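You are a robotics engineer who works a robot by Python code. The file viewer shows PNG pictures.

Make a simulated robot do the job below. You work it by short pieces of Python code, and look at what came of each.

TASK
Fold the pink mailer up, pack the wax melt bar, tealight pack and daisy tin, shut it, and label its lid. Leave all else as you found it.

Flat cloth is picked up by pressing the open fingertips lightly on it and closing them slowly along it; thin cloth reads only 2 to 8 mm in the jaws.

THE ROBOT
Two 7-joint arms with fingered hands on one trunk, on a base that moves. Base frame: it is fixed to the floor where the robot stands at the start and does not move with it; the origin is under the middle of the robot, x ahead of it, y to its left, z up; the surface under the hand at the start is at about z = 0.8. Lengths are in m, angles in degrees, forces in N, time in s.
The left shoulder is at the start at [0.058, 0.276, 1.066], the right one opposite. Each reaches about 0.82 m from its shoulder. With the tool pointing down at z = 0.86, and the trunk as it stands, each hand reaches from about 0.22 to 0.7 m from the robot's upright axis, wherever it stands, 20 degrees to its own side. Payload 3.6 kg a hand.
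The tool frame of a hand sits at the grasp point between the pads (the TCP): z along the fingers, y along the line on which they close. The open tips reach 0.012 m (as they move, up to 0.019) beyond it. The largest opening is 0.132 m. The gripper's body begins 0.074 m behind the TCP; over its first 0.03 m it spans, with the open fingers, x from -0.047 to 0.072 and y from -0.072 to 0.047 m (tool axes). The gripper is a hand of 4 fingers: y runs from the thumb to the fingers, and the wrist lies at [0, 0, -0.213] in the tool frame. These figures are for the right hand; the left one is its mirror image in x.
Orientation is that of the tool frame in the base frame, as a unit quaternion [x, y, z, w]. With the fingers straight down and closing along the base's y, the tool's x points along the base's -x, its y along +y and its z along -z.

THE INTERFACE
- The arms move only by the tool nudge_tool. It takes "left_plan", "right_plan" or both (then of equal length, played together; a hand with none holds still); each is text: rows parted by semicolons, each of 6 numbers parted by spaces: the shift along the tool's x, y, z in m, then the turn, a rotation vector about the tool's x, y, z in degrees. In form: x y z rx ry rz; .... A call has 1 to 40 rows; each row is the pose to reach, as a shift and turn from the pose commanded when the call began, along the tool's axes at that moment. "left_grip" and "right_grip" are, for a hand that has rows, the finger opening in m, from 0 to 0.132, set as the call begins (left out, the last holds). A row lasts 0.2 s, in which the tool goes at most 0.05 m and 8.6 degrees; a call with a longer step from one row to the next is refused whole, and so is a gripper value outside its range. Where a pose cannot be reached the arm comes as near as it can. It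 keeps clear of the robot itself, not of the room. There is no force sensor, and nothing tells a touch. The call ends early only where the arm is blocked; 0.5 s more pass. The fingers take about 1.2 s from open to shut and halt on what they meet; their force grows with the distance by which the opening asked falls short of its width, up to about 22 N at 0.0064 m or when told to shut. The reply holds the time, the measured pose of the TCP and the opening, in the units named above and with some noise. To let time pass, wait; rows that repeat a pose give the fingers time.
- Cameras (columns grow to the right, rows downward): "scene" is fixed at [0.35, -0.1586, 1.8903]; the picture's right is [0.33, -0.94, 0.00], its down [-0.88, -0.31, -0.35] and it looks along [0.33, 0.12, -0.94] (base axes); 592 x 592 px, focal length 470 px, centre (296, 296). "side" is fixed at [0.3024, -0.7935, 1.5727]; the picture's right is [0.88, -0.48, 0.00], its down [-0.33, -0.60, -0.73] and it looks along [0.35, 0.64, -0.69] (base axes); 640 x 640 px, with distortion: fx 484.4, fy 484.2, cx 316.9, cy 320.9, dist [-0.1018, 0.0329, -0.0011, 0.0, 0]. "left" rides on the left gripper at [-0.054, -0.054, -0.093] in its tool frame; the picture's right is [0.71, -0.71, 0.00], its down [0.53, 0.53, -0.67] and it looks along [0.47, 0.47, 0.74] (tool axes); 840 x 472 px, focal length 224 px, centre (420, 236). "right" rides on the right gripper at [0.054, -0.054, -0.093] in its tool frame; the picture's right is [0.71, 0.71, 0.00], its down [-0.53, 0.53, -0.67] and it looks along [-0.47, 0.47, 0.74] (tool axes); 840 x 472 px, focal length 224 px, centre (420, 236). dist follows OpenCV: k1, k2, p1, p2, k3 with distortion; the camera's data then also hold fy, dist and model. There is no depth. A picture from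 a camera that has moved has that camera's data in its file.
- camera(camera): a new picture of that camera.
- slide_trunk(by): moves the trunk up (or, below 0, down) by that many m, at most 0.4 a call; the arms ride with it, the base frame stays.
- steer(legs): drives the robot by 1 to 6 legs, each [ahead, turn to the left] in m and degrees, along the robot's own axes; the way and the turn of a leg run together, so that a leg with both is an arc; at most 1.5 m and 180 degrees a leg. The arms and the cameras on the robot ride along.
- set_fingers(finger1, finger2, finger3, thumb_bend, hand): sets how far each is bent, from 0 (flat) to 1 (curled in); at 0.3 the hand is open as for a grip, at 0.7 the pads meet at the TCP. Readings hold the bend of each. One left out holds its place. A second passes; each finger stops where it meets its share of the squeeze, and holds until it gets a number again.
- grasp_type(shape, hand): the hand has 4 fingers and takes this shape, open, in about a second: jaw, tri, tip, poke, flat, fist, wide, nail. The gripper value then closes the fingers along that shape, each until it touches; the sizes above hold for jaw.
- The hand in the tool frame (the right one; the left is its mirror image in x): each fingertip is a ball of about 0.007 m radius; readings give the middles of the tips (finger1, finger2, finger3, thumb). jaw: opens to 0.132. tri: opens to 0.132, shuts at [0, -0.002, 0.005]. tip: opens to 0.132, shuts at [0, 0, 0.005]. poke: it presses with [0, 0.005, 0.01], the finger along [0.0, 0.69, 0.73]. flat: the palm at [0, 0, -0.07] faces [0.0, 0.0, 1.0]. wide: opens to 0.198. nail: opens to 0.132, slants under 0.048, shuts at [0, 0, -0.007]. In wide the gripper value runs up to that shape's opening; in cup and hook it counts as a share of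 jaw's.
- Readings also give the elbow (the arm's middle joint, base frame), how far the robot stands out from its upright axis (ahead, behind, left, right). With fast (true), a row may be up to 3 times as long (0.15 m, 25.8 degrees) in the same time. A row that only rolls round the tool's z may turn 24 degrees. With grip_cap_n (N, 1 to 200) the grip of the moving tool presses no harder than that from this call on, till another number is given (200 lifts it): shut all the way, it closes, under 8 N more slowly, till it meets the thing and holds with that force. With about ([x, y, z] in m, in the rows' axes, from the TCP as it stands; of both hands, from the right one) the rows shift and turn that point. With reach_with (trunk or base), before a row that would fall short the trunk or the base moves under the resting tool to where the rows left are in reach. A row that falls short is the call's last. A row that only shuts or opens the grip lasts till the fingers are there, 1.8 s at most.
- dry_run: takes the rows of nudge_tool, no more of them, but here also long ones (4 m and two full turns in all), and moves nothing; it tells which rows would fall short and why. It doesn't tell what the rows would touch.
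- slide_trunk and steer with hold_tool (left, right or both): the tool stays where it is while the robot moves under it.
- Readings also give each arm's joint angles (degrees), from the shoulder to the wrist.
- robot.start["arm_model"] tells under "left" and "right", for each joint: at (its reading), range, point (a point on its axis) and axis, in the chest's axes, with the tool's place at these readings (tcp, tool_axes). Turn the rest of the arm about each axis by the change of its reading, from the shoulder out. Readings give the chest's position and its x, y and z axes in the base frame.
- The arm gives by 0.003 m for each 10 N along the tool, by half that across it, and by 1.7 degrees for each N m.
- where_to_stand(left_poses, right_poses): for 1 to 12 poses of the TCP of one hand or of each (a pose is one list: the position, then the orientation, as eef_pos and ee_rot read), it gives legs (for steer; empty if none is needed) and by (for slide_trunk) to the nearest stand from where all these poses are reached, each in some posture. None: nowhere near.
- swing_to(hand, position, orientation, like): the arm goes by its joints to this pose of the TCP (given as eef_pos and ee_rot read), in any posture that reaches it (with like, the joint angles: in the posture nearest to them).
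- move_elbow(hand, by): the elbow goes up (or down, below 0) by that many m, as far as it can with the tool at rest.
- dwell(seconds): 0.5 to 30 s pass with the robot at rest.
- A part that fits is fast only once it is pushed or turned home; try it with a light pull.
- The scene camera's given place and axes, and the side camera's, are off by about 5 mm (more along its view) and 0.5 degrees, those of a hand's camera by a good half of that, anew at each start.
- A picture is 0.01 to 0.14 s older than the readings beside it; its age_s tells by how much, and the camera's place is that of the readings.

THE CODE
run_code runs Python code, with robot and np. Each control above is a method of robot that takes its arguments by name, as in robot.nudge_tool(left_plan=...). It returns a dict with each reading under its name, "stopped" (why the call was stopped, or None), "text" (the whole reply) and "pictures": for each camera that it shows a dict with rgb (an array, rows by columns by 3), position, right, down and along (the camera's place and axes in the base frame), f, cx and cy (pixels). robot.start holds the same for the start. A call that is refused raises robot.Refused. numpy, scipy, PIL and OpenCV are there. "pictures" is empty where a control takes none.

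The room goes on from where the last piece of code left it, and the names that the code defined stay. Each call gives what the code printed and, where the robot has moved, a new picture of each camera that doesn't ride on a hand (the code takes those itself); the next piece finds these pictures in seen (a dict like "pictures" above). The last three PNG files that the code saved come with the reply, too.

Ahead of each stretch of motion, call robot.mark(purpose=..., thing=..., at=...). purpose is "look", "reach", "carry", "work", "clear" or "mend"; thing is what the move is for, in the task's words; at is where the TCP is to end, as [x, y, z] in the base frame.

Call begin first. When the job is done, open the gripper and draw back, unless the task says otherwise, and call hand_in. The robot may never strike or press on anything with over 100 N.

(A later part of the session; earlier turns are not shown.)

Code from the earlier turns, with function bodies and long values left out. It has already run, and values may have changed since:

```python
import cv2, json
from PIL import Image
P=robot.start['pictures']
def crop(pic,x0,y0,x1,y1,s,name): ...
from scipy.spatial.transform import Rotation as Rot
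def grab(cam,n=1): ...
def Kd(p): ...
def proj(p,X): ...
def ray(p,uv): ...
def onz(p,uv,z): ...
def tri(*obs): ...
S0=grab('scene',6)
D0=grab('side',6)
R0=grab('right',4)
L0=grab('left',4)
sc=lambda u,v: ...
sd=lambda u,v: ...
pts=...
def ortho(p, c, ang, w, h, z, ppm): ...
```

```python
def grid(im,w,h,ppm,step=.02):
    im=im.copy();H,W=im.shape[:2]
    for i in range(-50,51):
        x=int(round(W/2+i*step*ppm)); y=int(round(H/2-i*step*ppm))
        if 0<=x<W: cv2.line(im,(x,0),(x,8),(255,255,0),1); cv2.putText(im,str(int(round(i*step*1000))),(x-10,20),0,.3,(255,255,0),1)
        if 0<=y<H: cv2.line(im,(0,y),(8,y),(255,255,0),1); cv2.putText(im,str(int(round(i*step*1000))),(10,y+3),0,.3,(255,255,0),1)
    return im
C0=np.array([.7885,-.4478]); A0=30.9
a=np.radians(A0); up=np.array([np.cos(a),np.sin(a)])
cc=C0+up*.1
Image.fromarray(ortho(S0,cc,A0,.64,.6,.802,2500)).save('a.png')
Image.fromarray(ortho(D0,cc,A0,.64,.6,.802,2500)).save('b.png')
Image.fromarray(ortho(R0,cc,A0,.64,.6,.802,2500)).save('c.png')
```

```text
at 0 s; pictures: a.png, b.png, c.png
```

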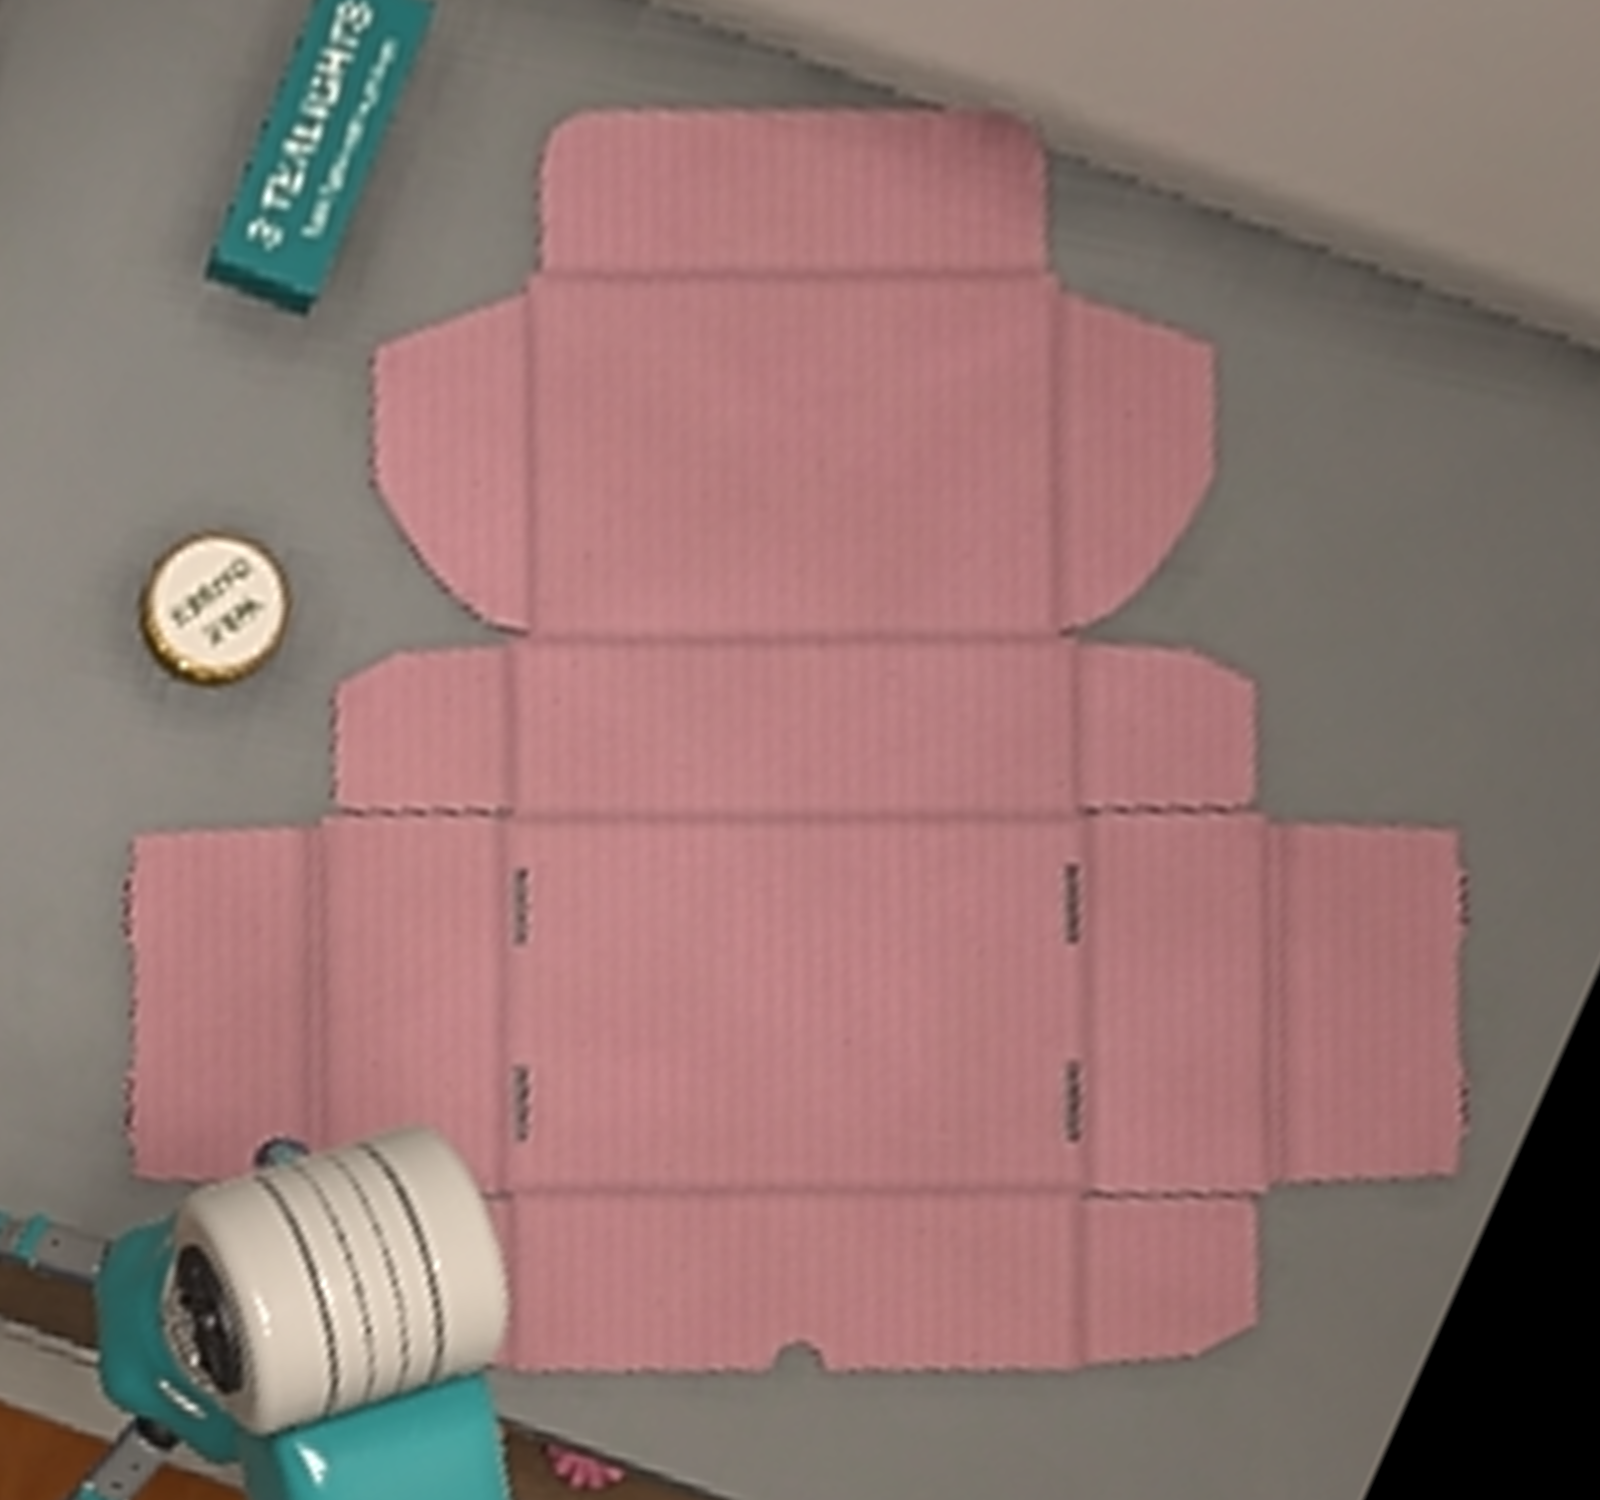

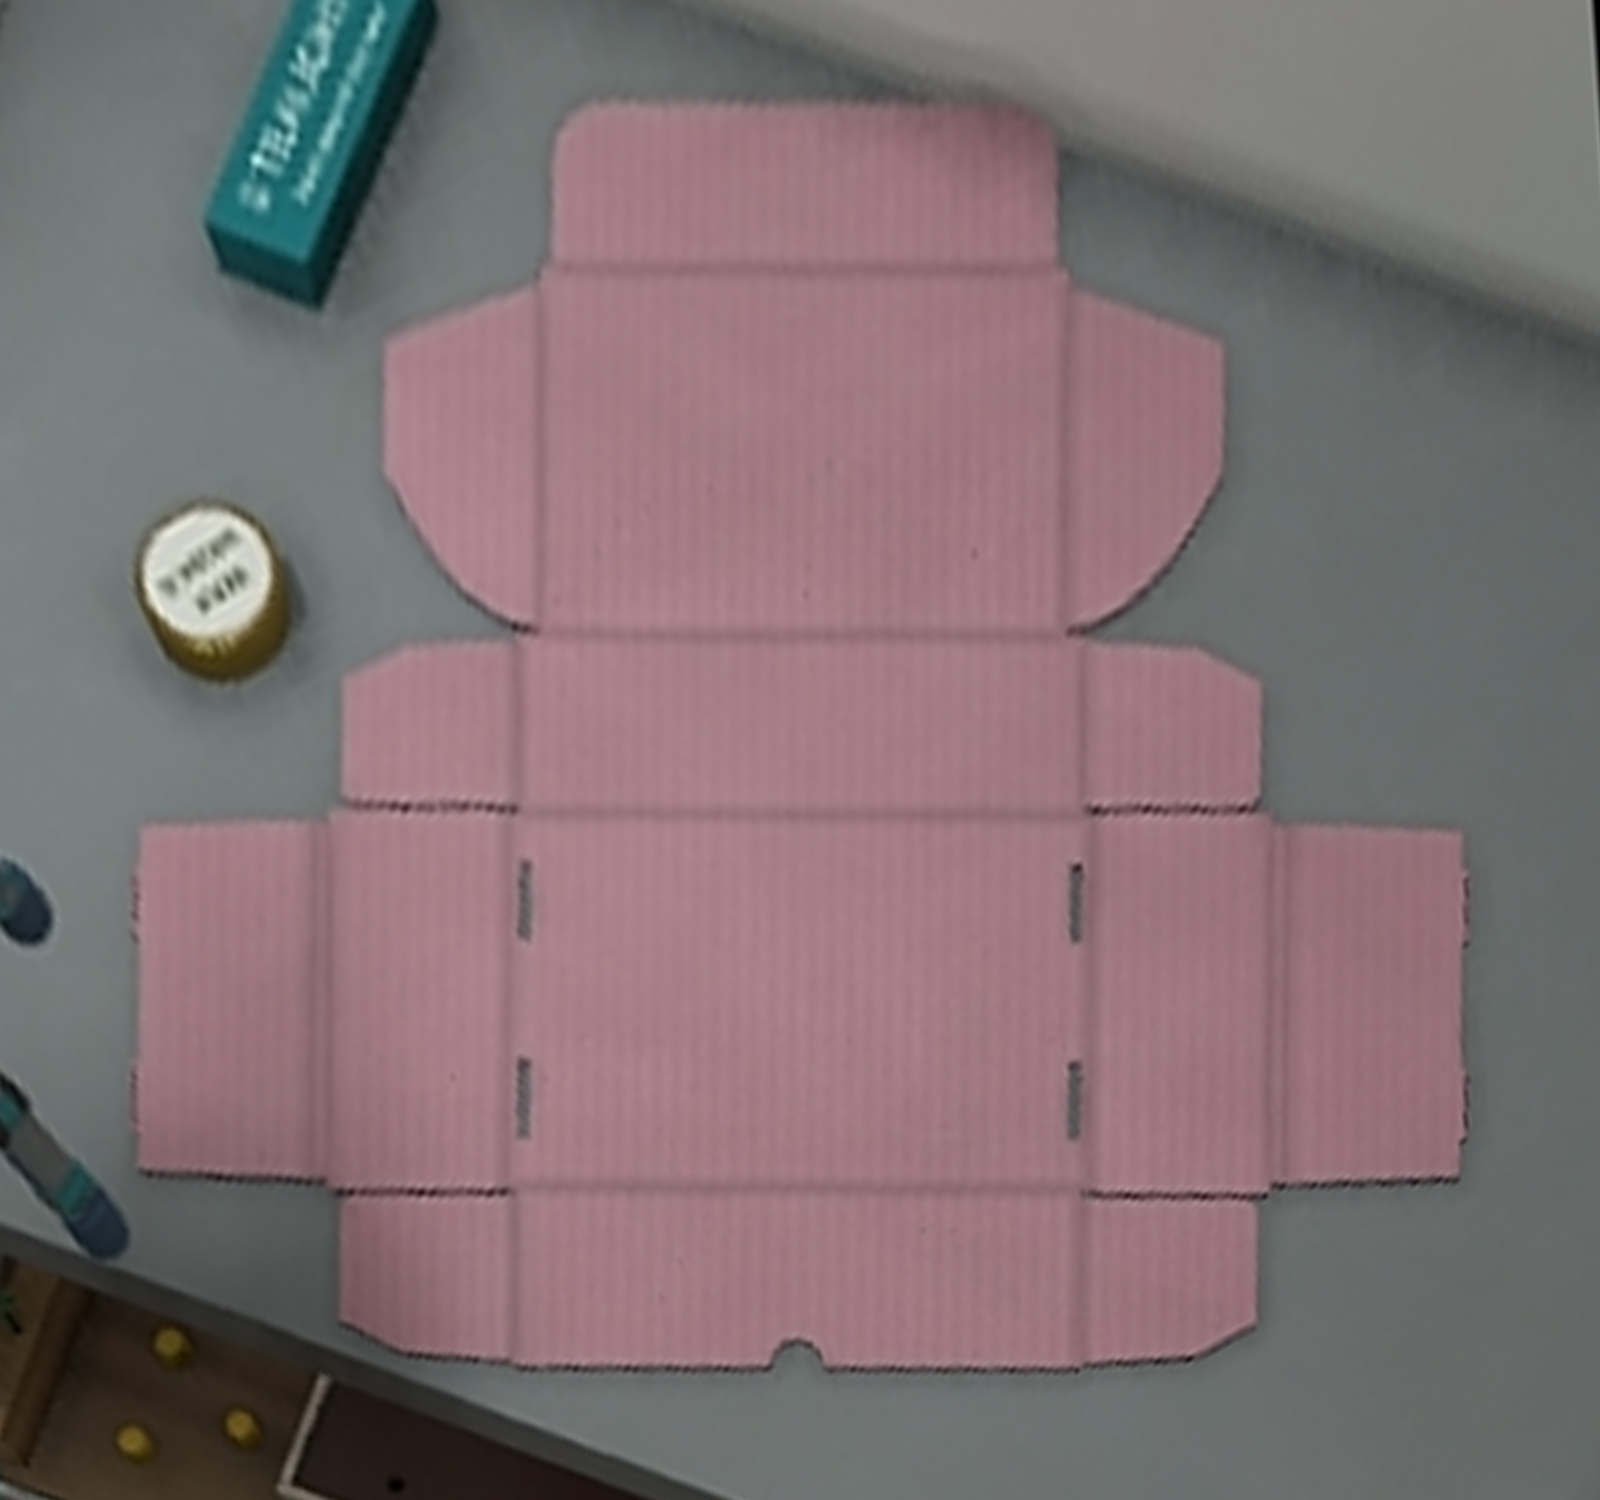

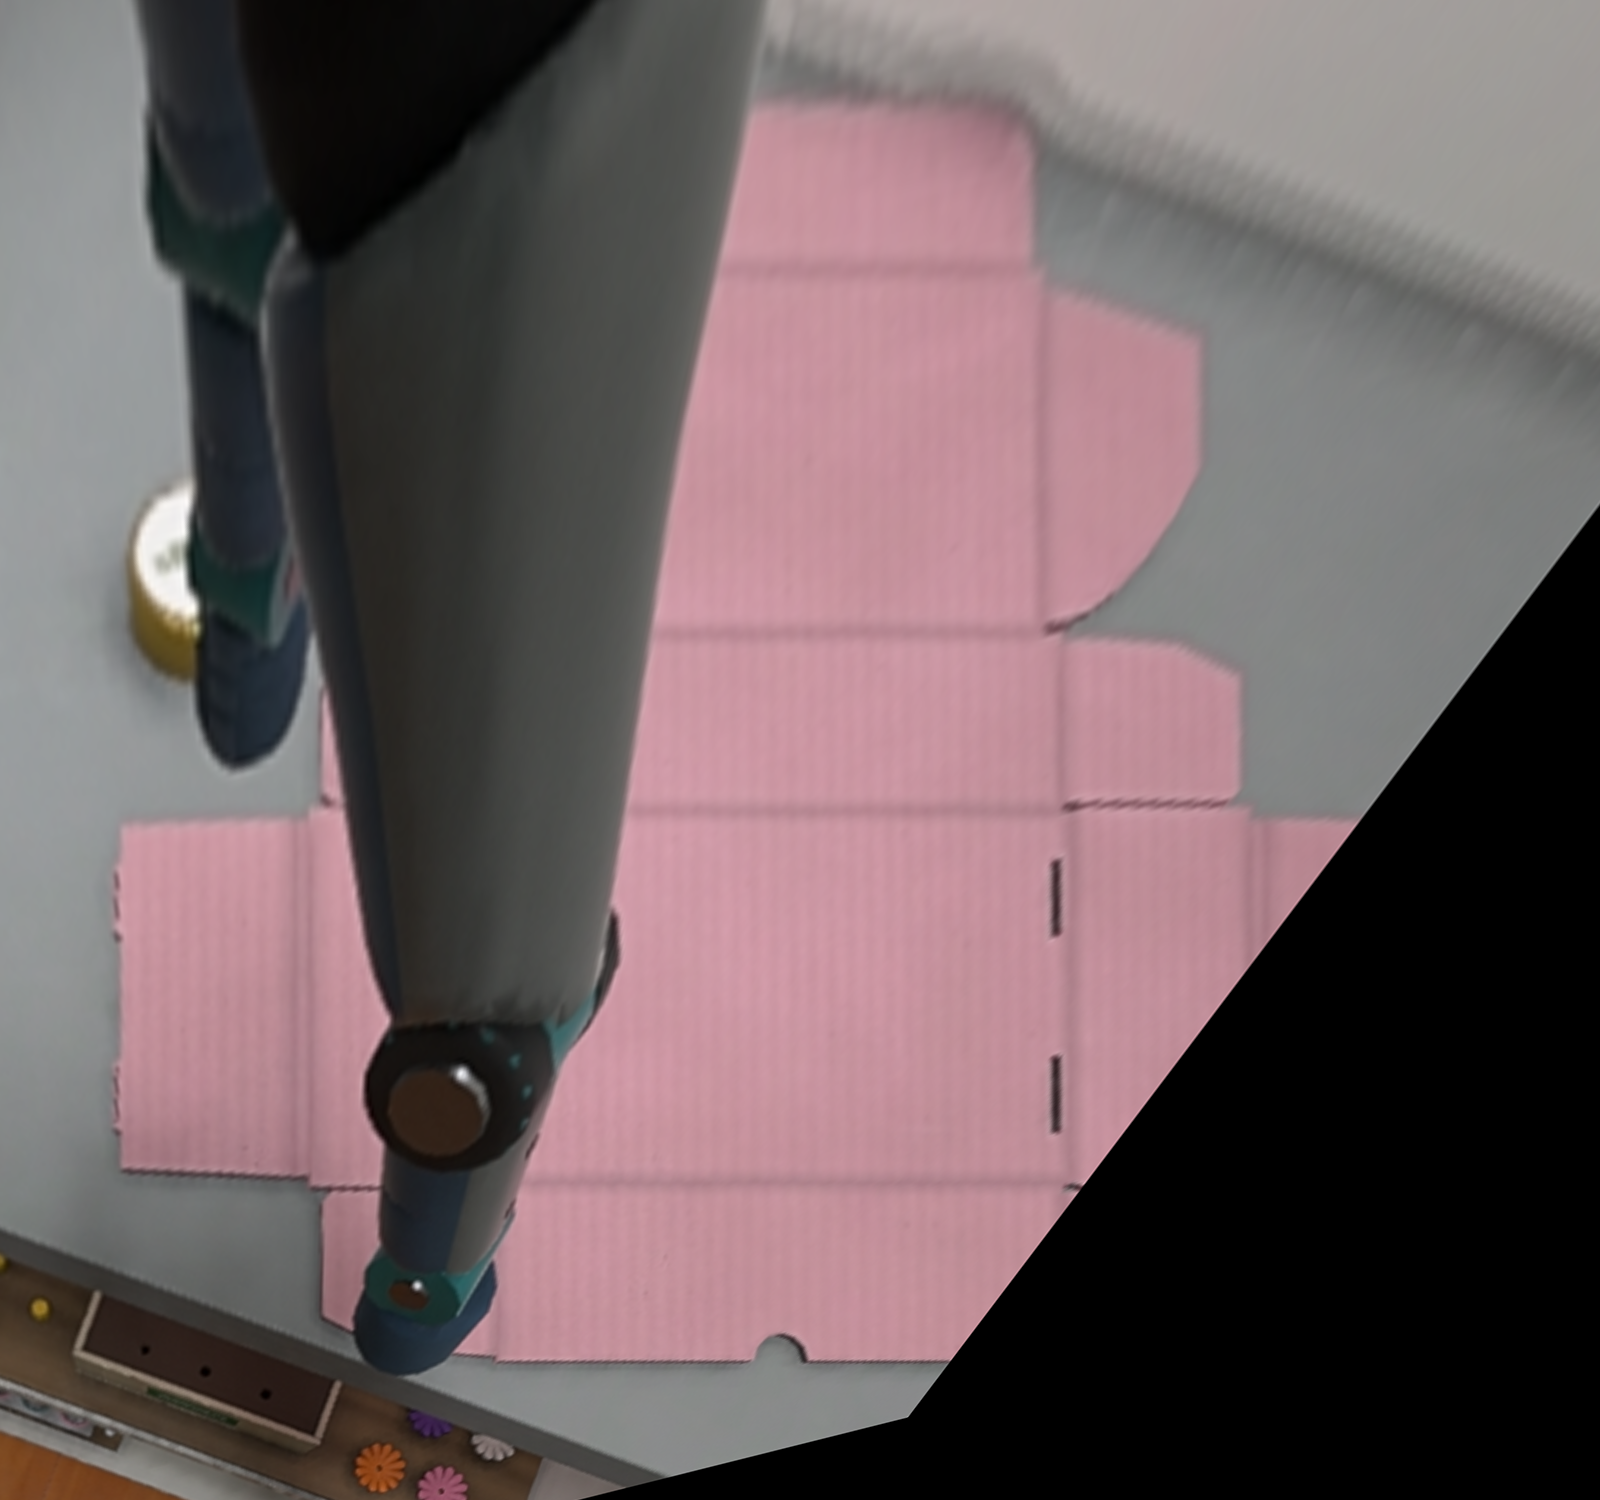

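```python
crop(S0,330,360,592,592,5,'a.png')
crop(D0,380,300,640,640,4,'b.png')
crop(S0,100,260,330,592,4,'c.png')
o=lambda u,v:np.array([.68+(540-v)/900,-.2-(u-720)/900])
print('front edge',o(420,722),o(1220,574),o(0,797))
e=o(1220,574)-o(420,722); print(np.degrees(np.arctan2(e[0],-e[1])))
print('back edge',o(490,203),o(1158,77))
for uv in [(500,452),(497,500),(512,452),(515,590)]: print(uv,onz(S0,uv,0.0))
print('base',onz(S0,(188,463),.1),onz(S0,(303,504),.1),onz(S0,(188,463),.2),onz(S0,(303,504),.2))
```

```text
front edge [0.4778 0.1333] [ 0.6422 -0.7556] [0.3944 0.6   ]
10.481218144130917
back edge [1.0544 0.0556] [ 1.1944 -0.6867]
(500, 452) [ 0.6692 -0.8737  0.    ]
(497, 500) [ 0.4984 -0.8949  0.    ]
(512, 452) [ 0.6843 -0.9169  0.    ]
(515, 590) [ 0.2335 -1.0086  0.    ]
base [0.2449 0.2131 0.1   ] [ 0.254 -0.22   0.1  ] [0.2508 0.1923 0.2   ] [ 0.2594 -0.2166  0.2   ]
at 0 s; pictures: a.png, b.png, c.png
```

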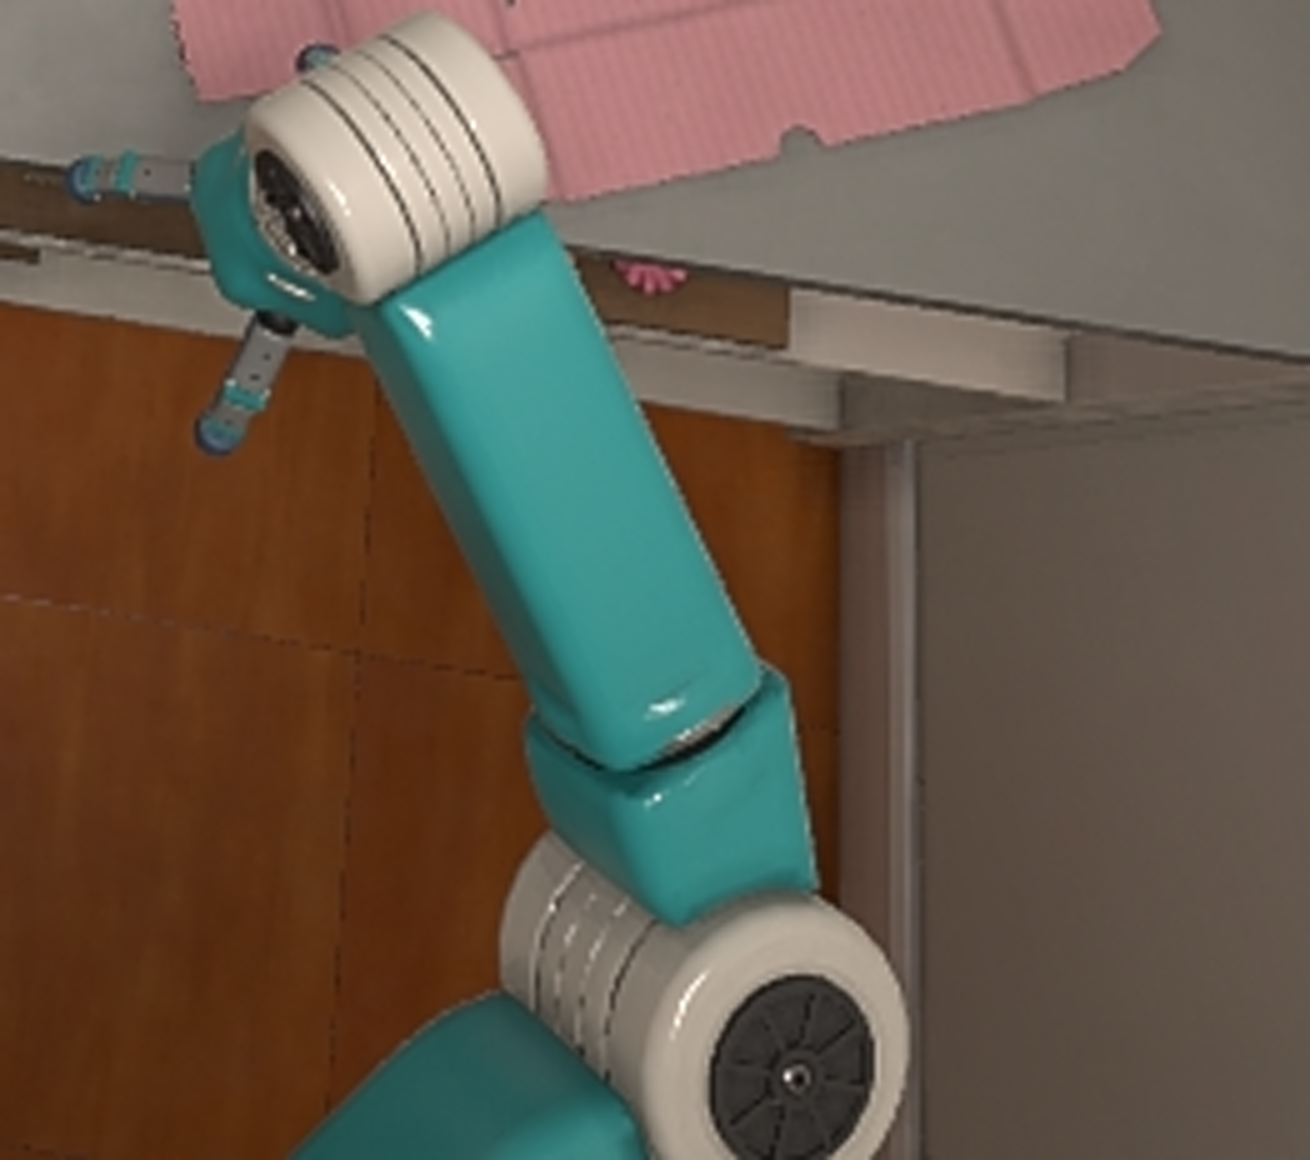

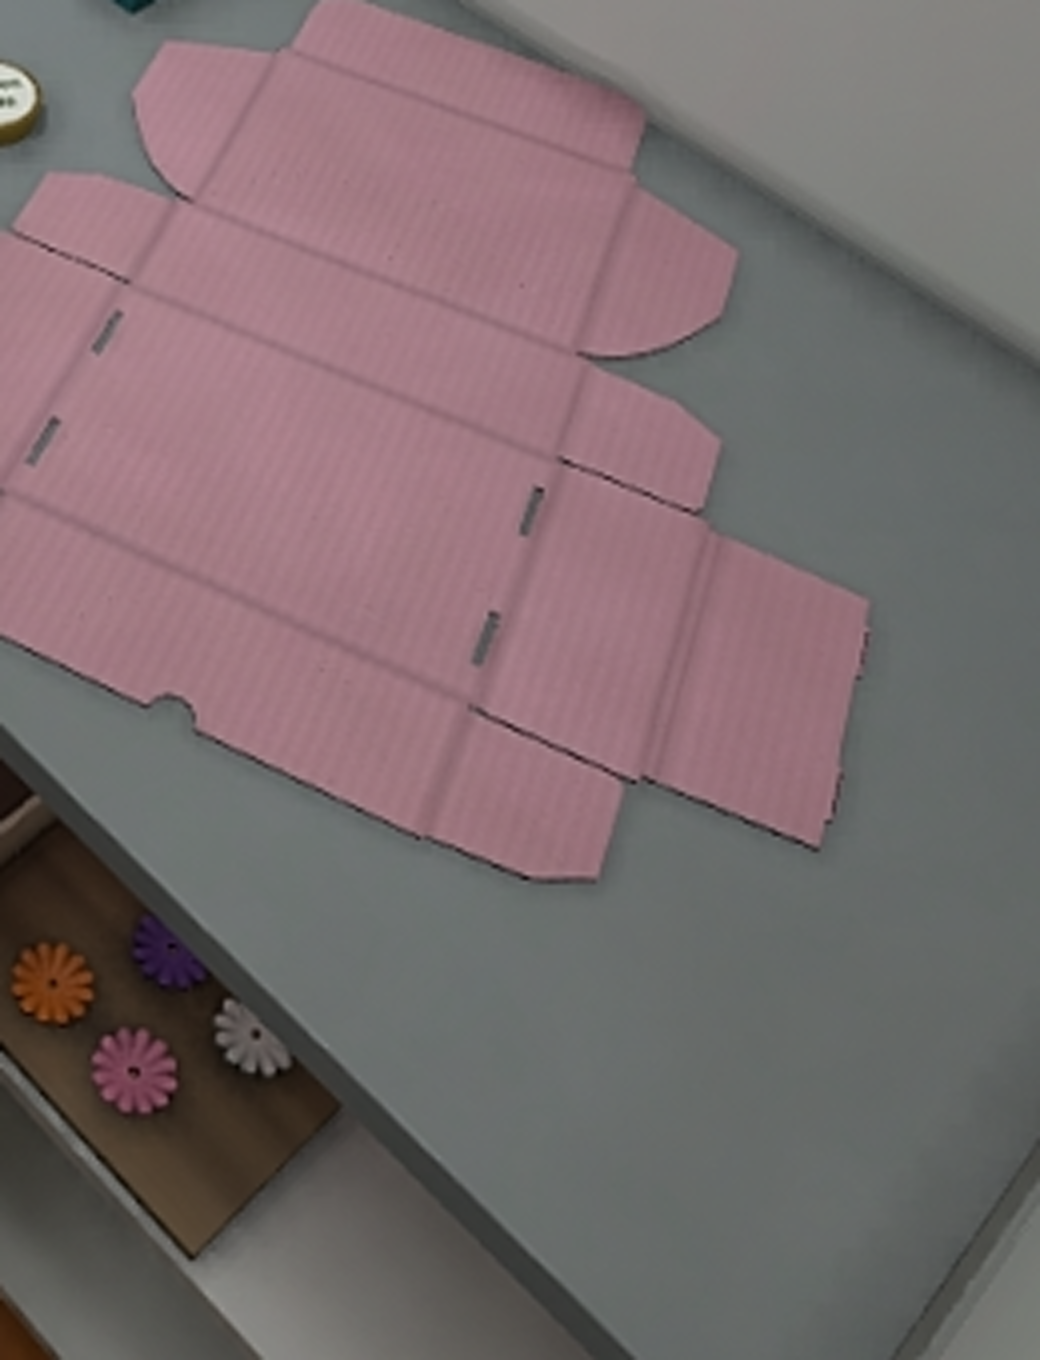

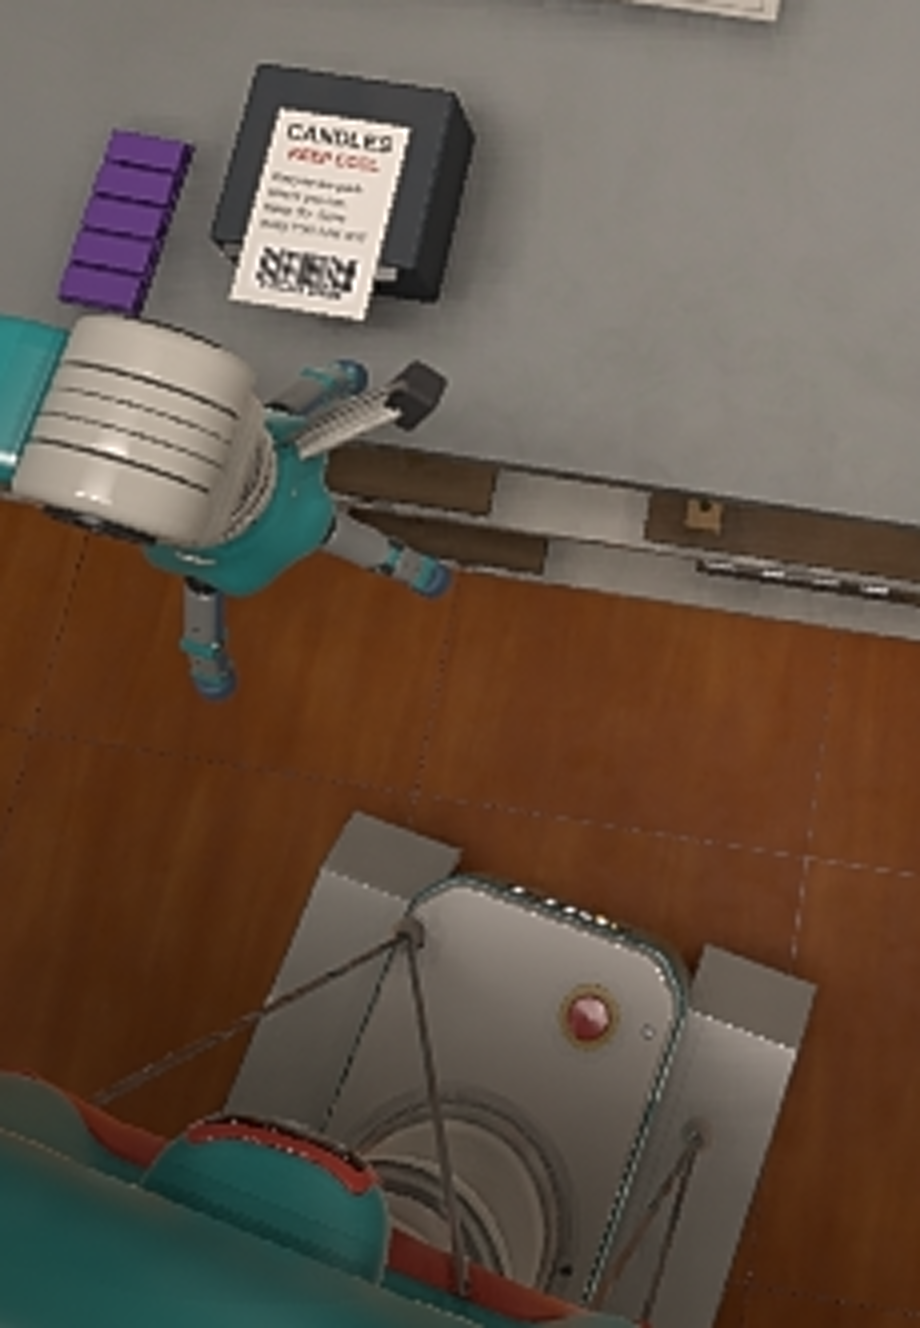

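```python
TH=np.radians(10.5)
def toT(X): X=np.array(X,float); return np.array([X[0]*np.cos(TH)+X[1]*np.sin(TH),-X[0]*np.sin(TH)+X[1]*np.cos(TH)]+list(X[2:]))
def frT(X): X=np.array(X,float); return np.array([X[0]*np.cos(TH)-X[1]*np.sin(TH),X[0]*np.sin(TH)+X[1]*np.cos(TH)]+list(X[2:]))
for k,(a,b) in {'tin top':((122,512),(311,273)),'tea FL':((52,268),(405,141)),'tea FR':((135,279),(452,174)),'tea BL':((88,60),(547,62)),'tea BR':((170,68),(596,92))}.items():
    X,e=tri((S0,sc(*a)),(D0,sd(*b))); print(k,X,e,toT(X))
print('blank',toT(C0))
crop(S0,105,265,235,350,10,'a.png')
crop(D0,170,215,280,290,12,'b.png')
crop(L0,0,0,300,210,5,'c.png')
```

```text
tin top [ 0.8024 -0.167   0.8138] [0.0025, 0.0025] [ 0.7585 -0.3104  0.8138]
tea FL [ 0.9212 -0.0946  0.8101] [0.0026, 0.0026] [ 0.8885 -0.2609  0.8101]
tea FR [ 0.9263 -0.1364  0.8136] [0.0015, 0.0015] [ 0.8859 -0.303   0.8136]
tea BL [ 1.0456 -0.0767  0.8125] [0.0039, 0.0039] [ 1.0142 -0.266   0.8125]
tea BR [ 1.0517 -0.1189  0.8158] [0.0026, 0.0026] [ 1.0124 -0.3086  0.8158]
blank [ 0.6937 -0.584 ]
at 0 s; pictures: a.png, b.png, c.png
```

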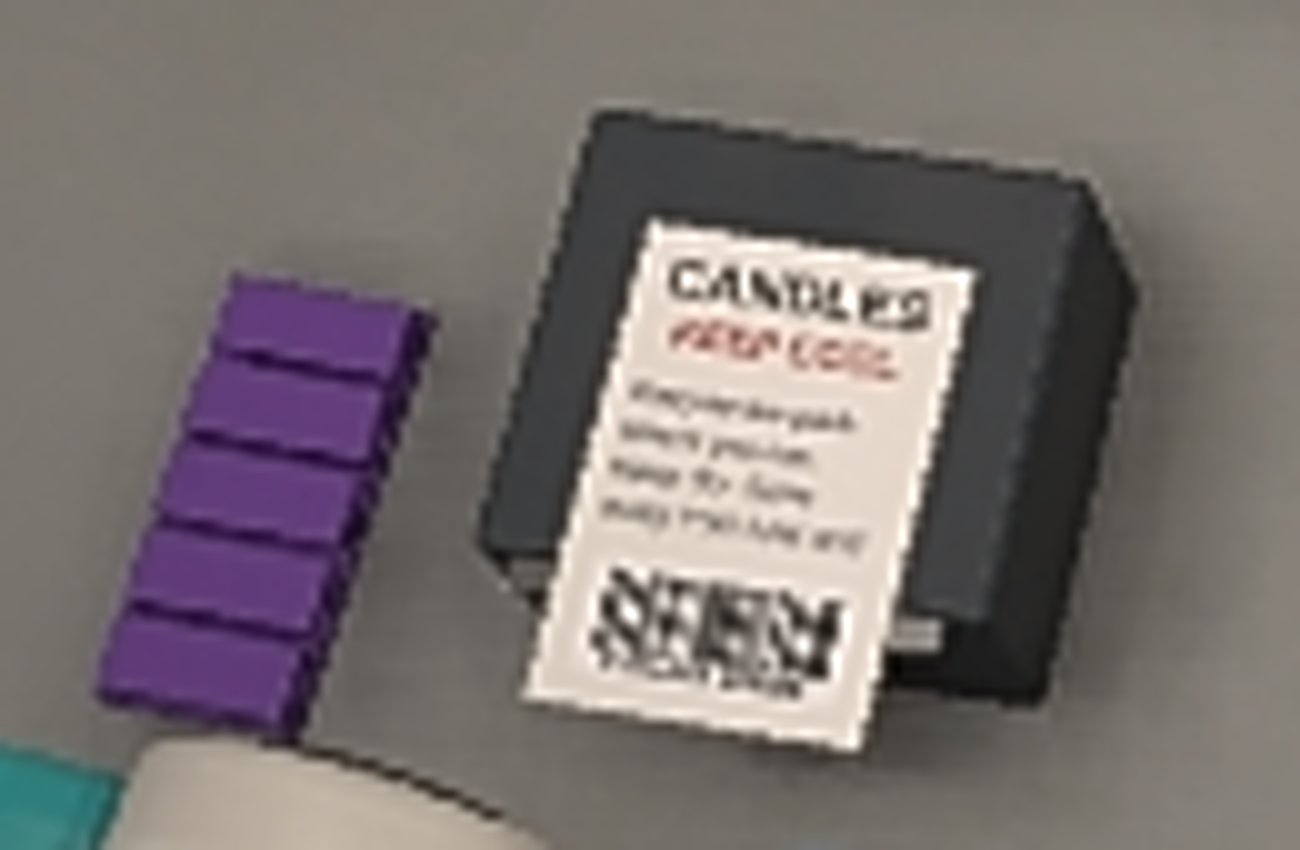

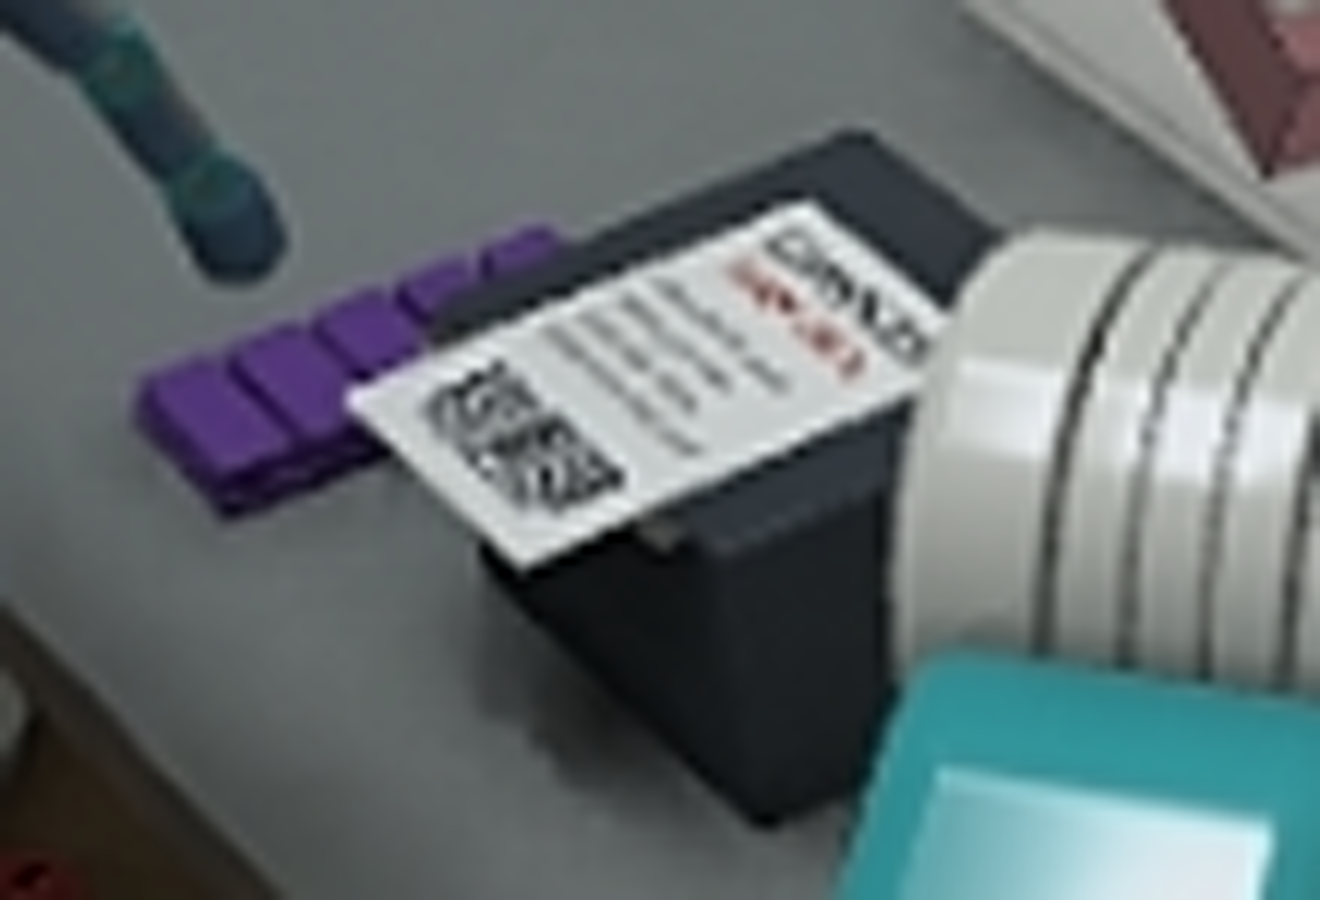

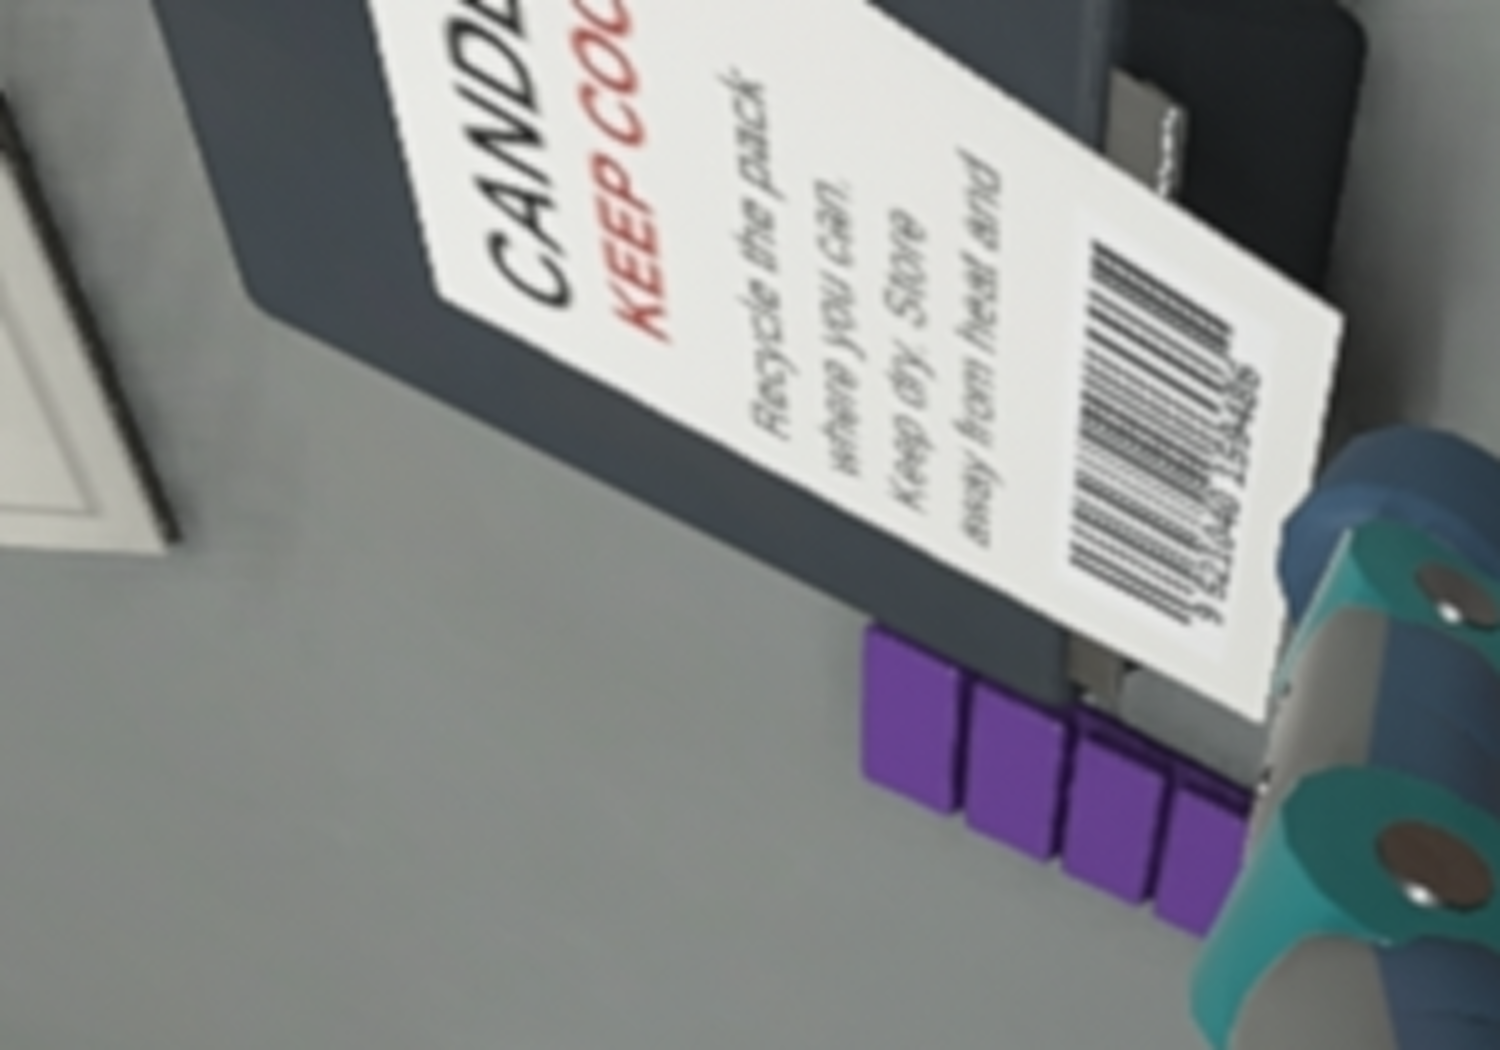

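```python
cv=lambda x0,y0,s:(lambda u,v:(x0+(u+.5)/s-.5,y0+(v+.5)/s-.5))
a_=cv(105,265,10); b_=cv(170,215,12); c_=cv(0,0,5)
for k,ob in {'lab BL':[(S0,a_(650,220)),(D0,b_(805,198)),(L0,c_(440,296))],'lab FL':[(S0,a_(522,697)),(D0,b_(345,400)),(L0,c_(1262,724))],'lab FR':[(S0,a_(860,753)),(D0,b_(524,572)),(L0,c_(1344,316))],
 'bar BL':[(S0,a_(235,274)),(D0,b_(548,226)),(L0,c_(864,777))],'bar FL':[(S0,a_(97,692)),(D0,b_(138,385))],'bar FR':[(S0,a_(280,718)),(D0,b_(212,480))],'disp BL':[(S0,a_(595,112)),(D0,b_(855,128)),(L0,c_(255,308))],'disp FR':[(S0,a_(990,615)),(D0,b_(712,555))]}.items():
    X,e=tri(*ob); print(k,X,e,toT(X))
print(toT(onz(S0,(296,264),.8)),toT(onz(S0,(131,242),.8)))
AM=robot.start['arm_model']
def fk(side,q):
    m=AM[side]; R=np.eye(3); t=np.zeros(3); pts=[]; axs=[]
    for i in range(7):
        p=np.array(m['point'][i]); a=np.array(m['axis'][i]); a=a/np.linalg.norm(a)
        pts.append(R@p+t); axs.append(R@a)
        Ri=Rot.from_rotvec(a*np.radians(q[i]-m['at'][i])).as_matrix()
        t=R@(p-Ri@p)+t; R=R@Ri
    return R@np.array(m['tcp'])+t, R@np.array(m['tool_axes']).T, np.array(pts), np.array(axs)
for s in('left','right'):
    print(s,fk(s,[0]*7)[:3]); 
    print(fk(s,[0]*7)[3])
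print(robot.where_to_stand(right_poses=[[.72,-.43,.815,0,1,0,0]]))
```

```text
lab BL [0.634  0.2508 0.8698] [0.0026, 0.0059, 0.0038] [0.6691 0.1311 0.8698]
lab FL [0.5198 0.2282 0.871 ] [0.0035, 0.0061, 0.0034] [0.5526 0.1297 0.871 ]
lab FR [0.5324 0.1515 0.8721] [0.003, 0.0056, 0.003] [0.5511 0.0519 0.8721]
bar BL [0.6058 0.3672 0.8051] [0.0035, 0.0069, 0.0039] [0.6625 0.2507 0.8051]
bar FL [0.4997 0.3478 0.8109] [0.0056, 0.0056] [0.5547 0.2509 0.8109]
bar FR [0.506  0.3046 0.8099] [0.0031, 0.0031] [0.553  0.2073 0.8099]
disp BL [0.6557 0.2754 0.8675] [0.003, 0.0056, 0.0033] [0.6949 0.1513 0.8675]
disp FR [0.5706 0.137  0.874 ] [0.0023, 0.0023] [0.586  0.0307 0.874 ]
[ 0.7996 -0.1459  0.8   ] [0.7956 0.2846 0.8   ]
left (array([ 0.0196,  0.2826, -0.8114]), array([[-0.0002,  1.    ,  0.0009],
       [ 1.    ,  0.0002, -0.0001],
       [-0.0001,  0.001 , -1.    ]]), array([[ 0.0188,  0.2146,  0.0014],
       [ 0.0188,  0.2826,  0.0015],
       [ 0.0189,  0.2826, -0.0921],
       [ 0.0483,  0.2826, -0.3105],
       [ 0.0191,  0.2826, -0.4027],
       [ 0.0194,  0.2826, -0.5986],
       [ 0.0194,  0.2827, -0.6535]]))
[[ 0.0003 -0.9553 -0.2955]
 [ 1.      0.      0.0011]
 [-0.0011  0.      1.    ]
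 [ 0.     -1.      0.    ]
 [-0.0011  0.0001  1.    ]
 [ 0.0001 -1.      0.    ]
 [-0.0009  0.0001  1.    ]]
right (array([ 0.0199, -0.2826, -0.8114]), array([[-0.0002,  1.    ,  0.0012],
       [ 1.    ,  0.0002, -0.    ],
       [-0.    ,  0.0012, -1.    ]]), array([[ 0.0188, -0.2146,  0.0014],
       [ 0.0188, -0.2826,  0.0014],
       [ 0.019 , -0.2826, -0.0922],
       [ 0.0484, -0.2826, -0.3105],
       [ 0.0193, -0.2826, -0.4027],
       [ 0.0195, -0.2826, -0.5985],
       [ 0.0197, -0.2826, -0.6535]]))
[[-0.0003 -0.9553  0.2955]
 [-1.     -0.     -0.001 ]
 [ 0.0011 -0.     -1.    ]
 [-0.0001 -1.      0.    ]
 [ 0.0012  0.     -1.    ]
 [ 0.0001 -1.      0.0001]
 [ 0.0012 -0.     -1.    ]]
{'stopped': None, 'text': 'legs: [[0.15, 0.0], [0.0, 15.0]]\nby: 0.0', 'legs': [[0.15, 0.0], [0.0, 15.0]], 'by': 0.0, 'pictures': {}}
at 0 s; pictures: scene, side
```

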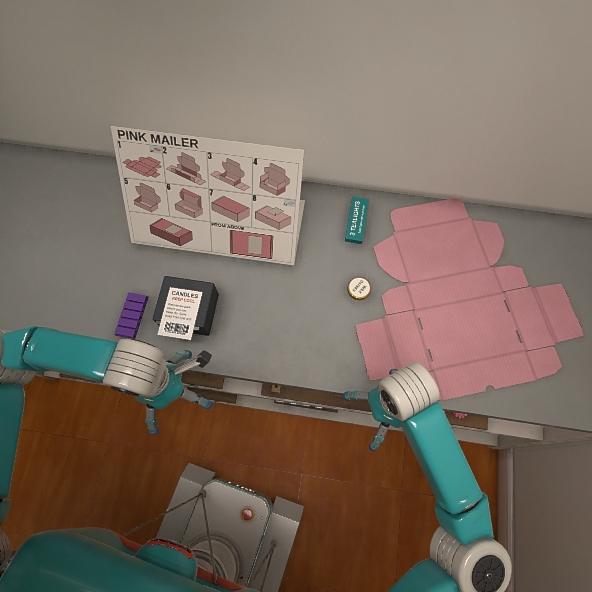

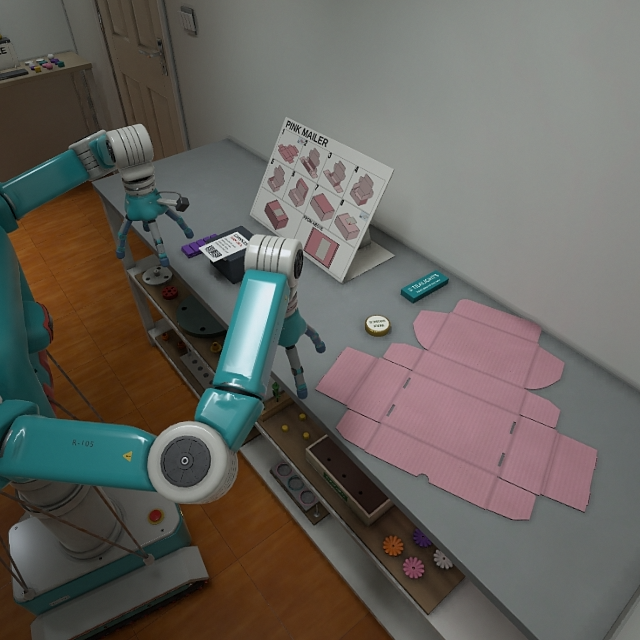

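```python
a_=cv(330,360,5); b_=cv(380,300,4)
X,e=tri((S0,a_(790,350)),(D0,b_(192,1255))); print('board corner',toT(X),e)
zs=X[2]
for uv in [(1066,400),(840,362),(610,325)]: print('upper shelf',toT(onz(S0,a_(*uv),zs-.005)))
for z in (.1,.15,.2,.25): print(z,'lower shelf',toT(onz(S0,a_(838,430),z)),toT(onz(S0,a_(600,390),z)),toT(onz(D0,(450,640),z)),toT(onz(D0,(245,440),z)))
for uv in [(1040,1140),(890,1355)]: print('table right end',toT(onz(D0,b_(*uv),.8)))
for uv in [(838,450),(843,900)]: print('floor line',toT(onz(S0,a_(*uv),0)))
crop(D0,0,380,330,640,4,'a.png')
```

```text
board corner [ 0.5137 -0.7636  0.4503] [0.0007, 0.0007]
upper shelf [ 0.5099 -0.926   0.4453]
upper shelf [ 0.5113 -0.7944  0.4453]
upper shelf [ 0.5117 -0.6591  0.4453]
0.1 lower shelf [ 0.5098 -0.9306  0.1   ] [ 0.5113 -0.7587  0.1   ] [ 0.6233 -0.8261  0.1   ] [0.5524 0.0499 0.1   ]
0.15 lower shelf [ 0.5044 -0.9107  0.15  ] [ 0.5059 -0.7436  0.15  ] [ 0.6074 -0.8264  0.15  ] [0.5389 0.0199 0.15  ]
0.2 lower shelf [ 0.4989 -0.8909  0.2   ] [ 0.5004 -0.7286  0.2   ] [ 0.5914 -0.8267  0.2   ] [ 0.5253 -0.0102  0.2   ]
0.25 lower shelf [ 0.4935 -0.871   0.25  ] [ 0.4949 -0.7135  0.25  ] [ 0.5754 -0.827   0.25  ] [ 0.5117 -0.0402  0.25  ]
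table right end [ 0.6783 -0.9756  0.8   ]
table right end [ 0.5657 -0.9735  0.8   ]
floor line [ 0.5059 -0.9704  0.    ]
floor line [ 0.1954 -0.9757  0.    ]
at 0 s; pictures: a.png
```

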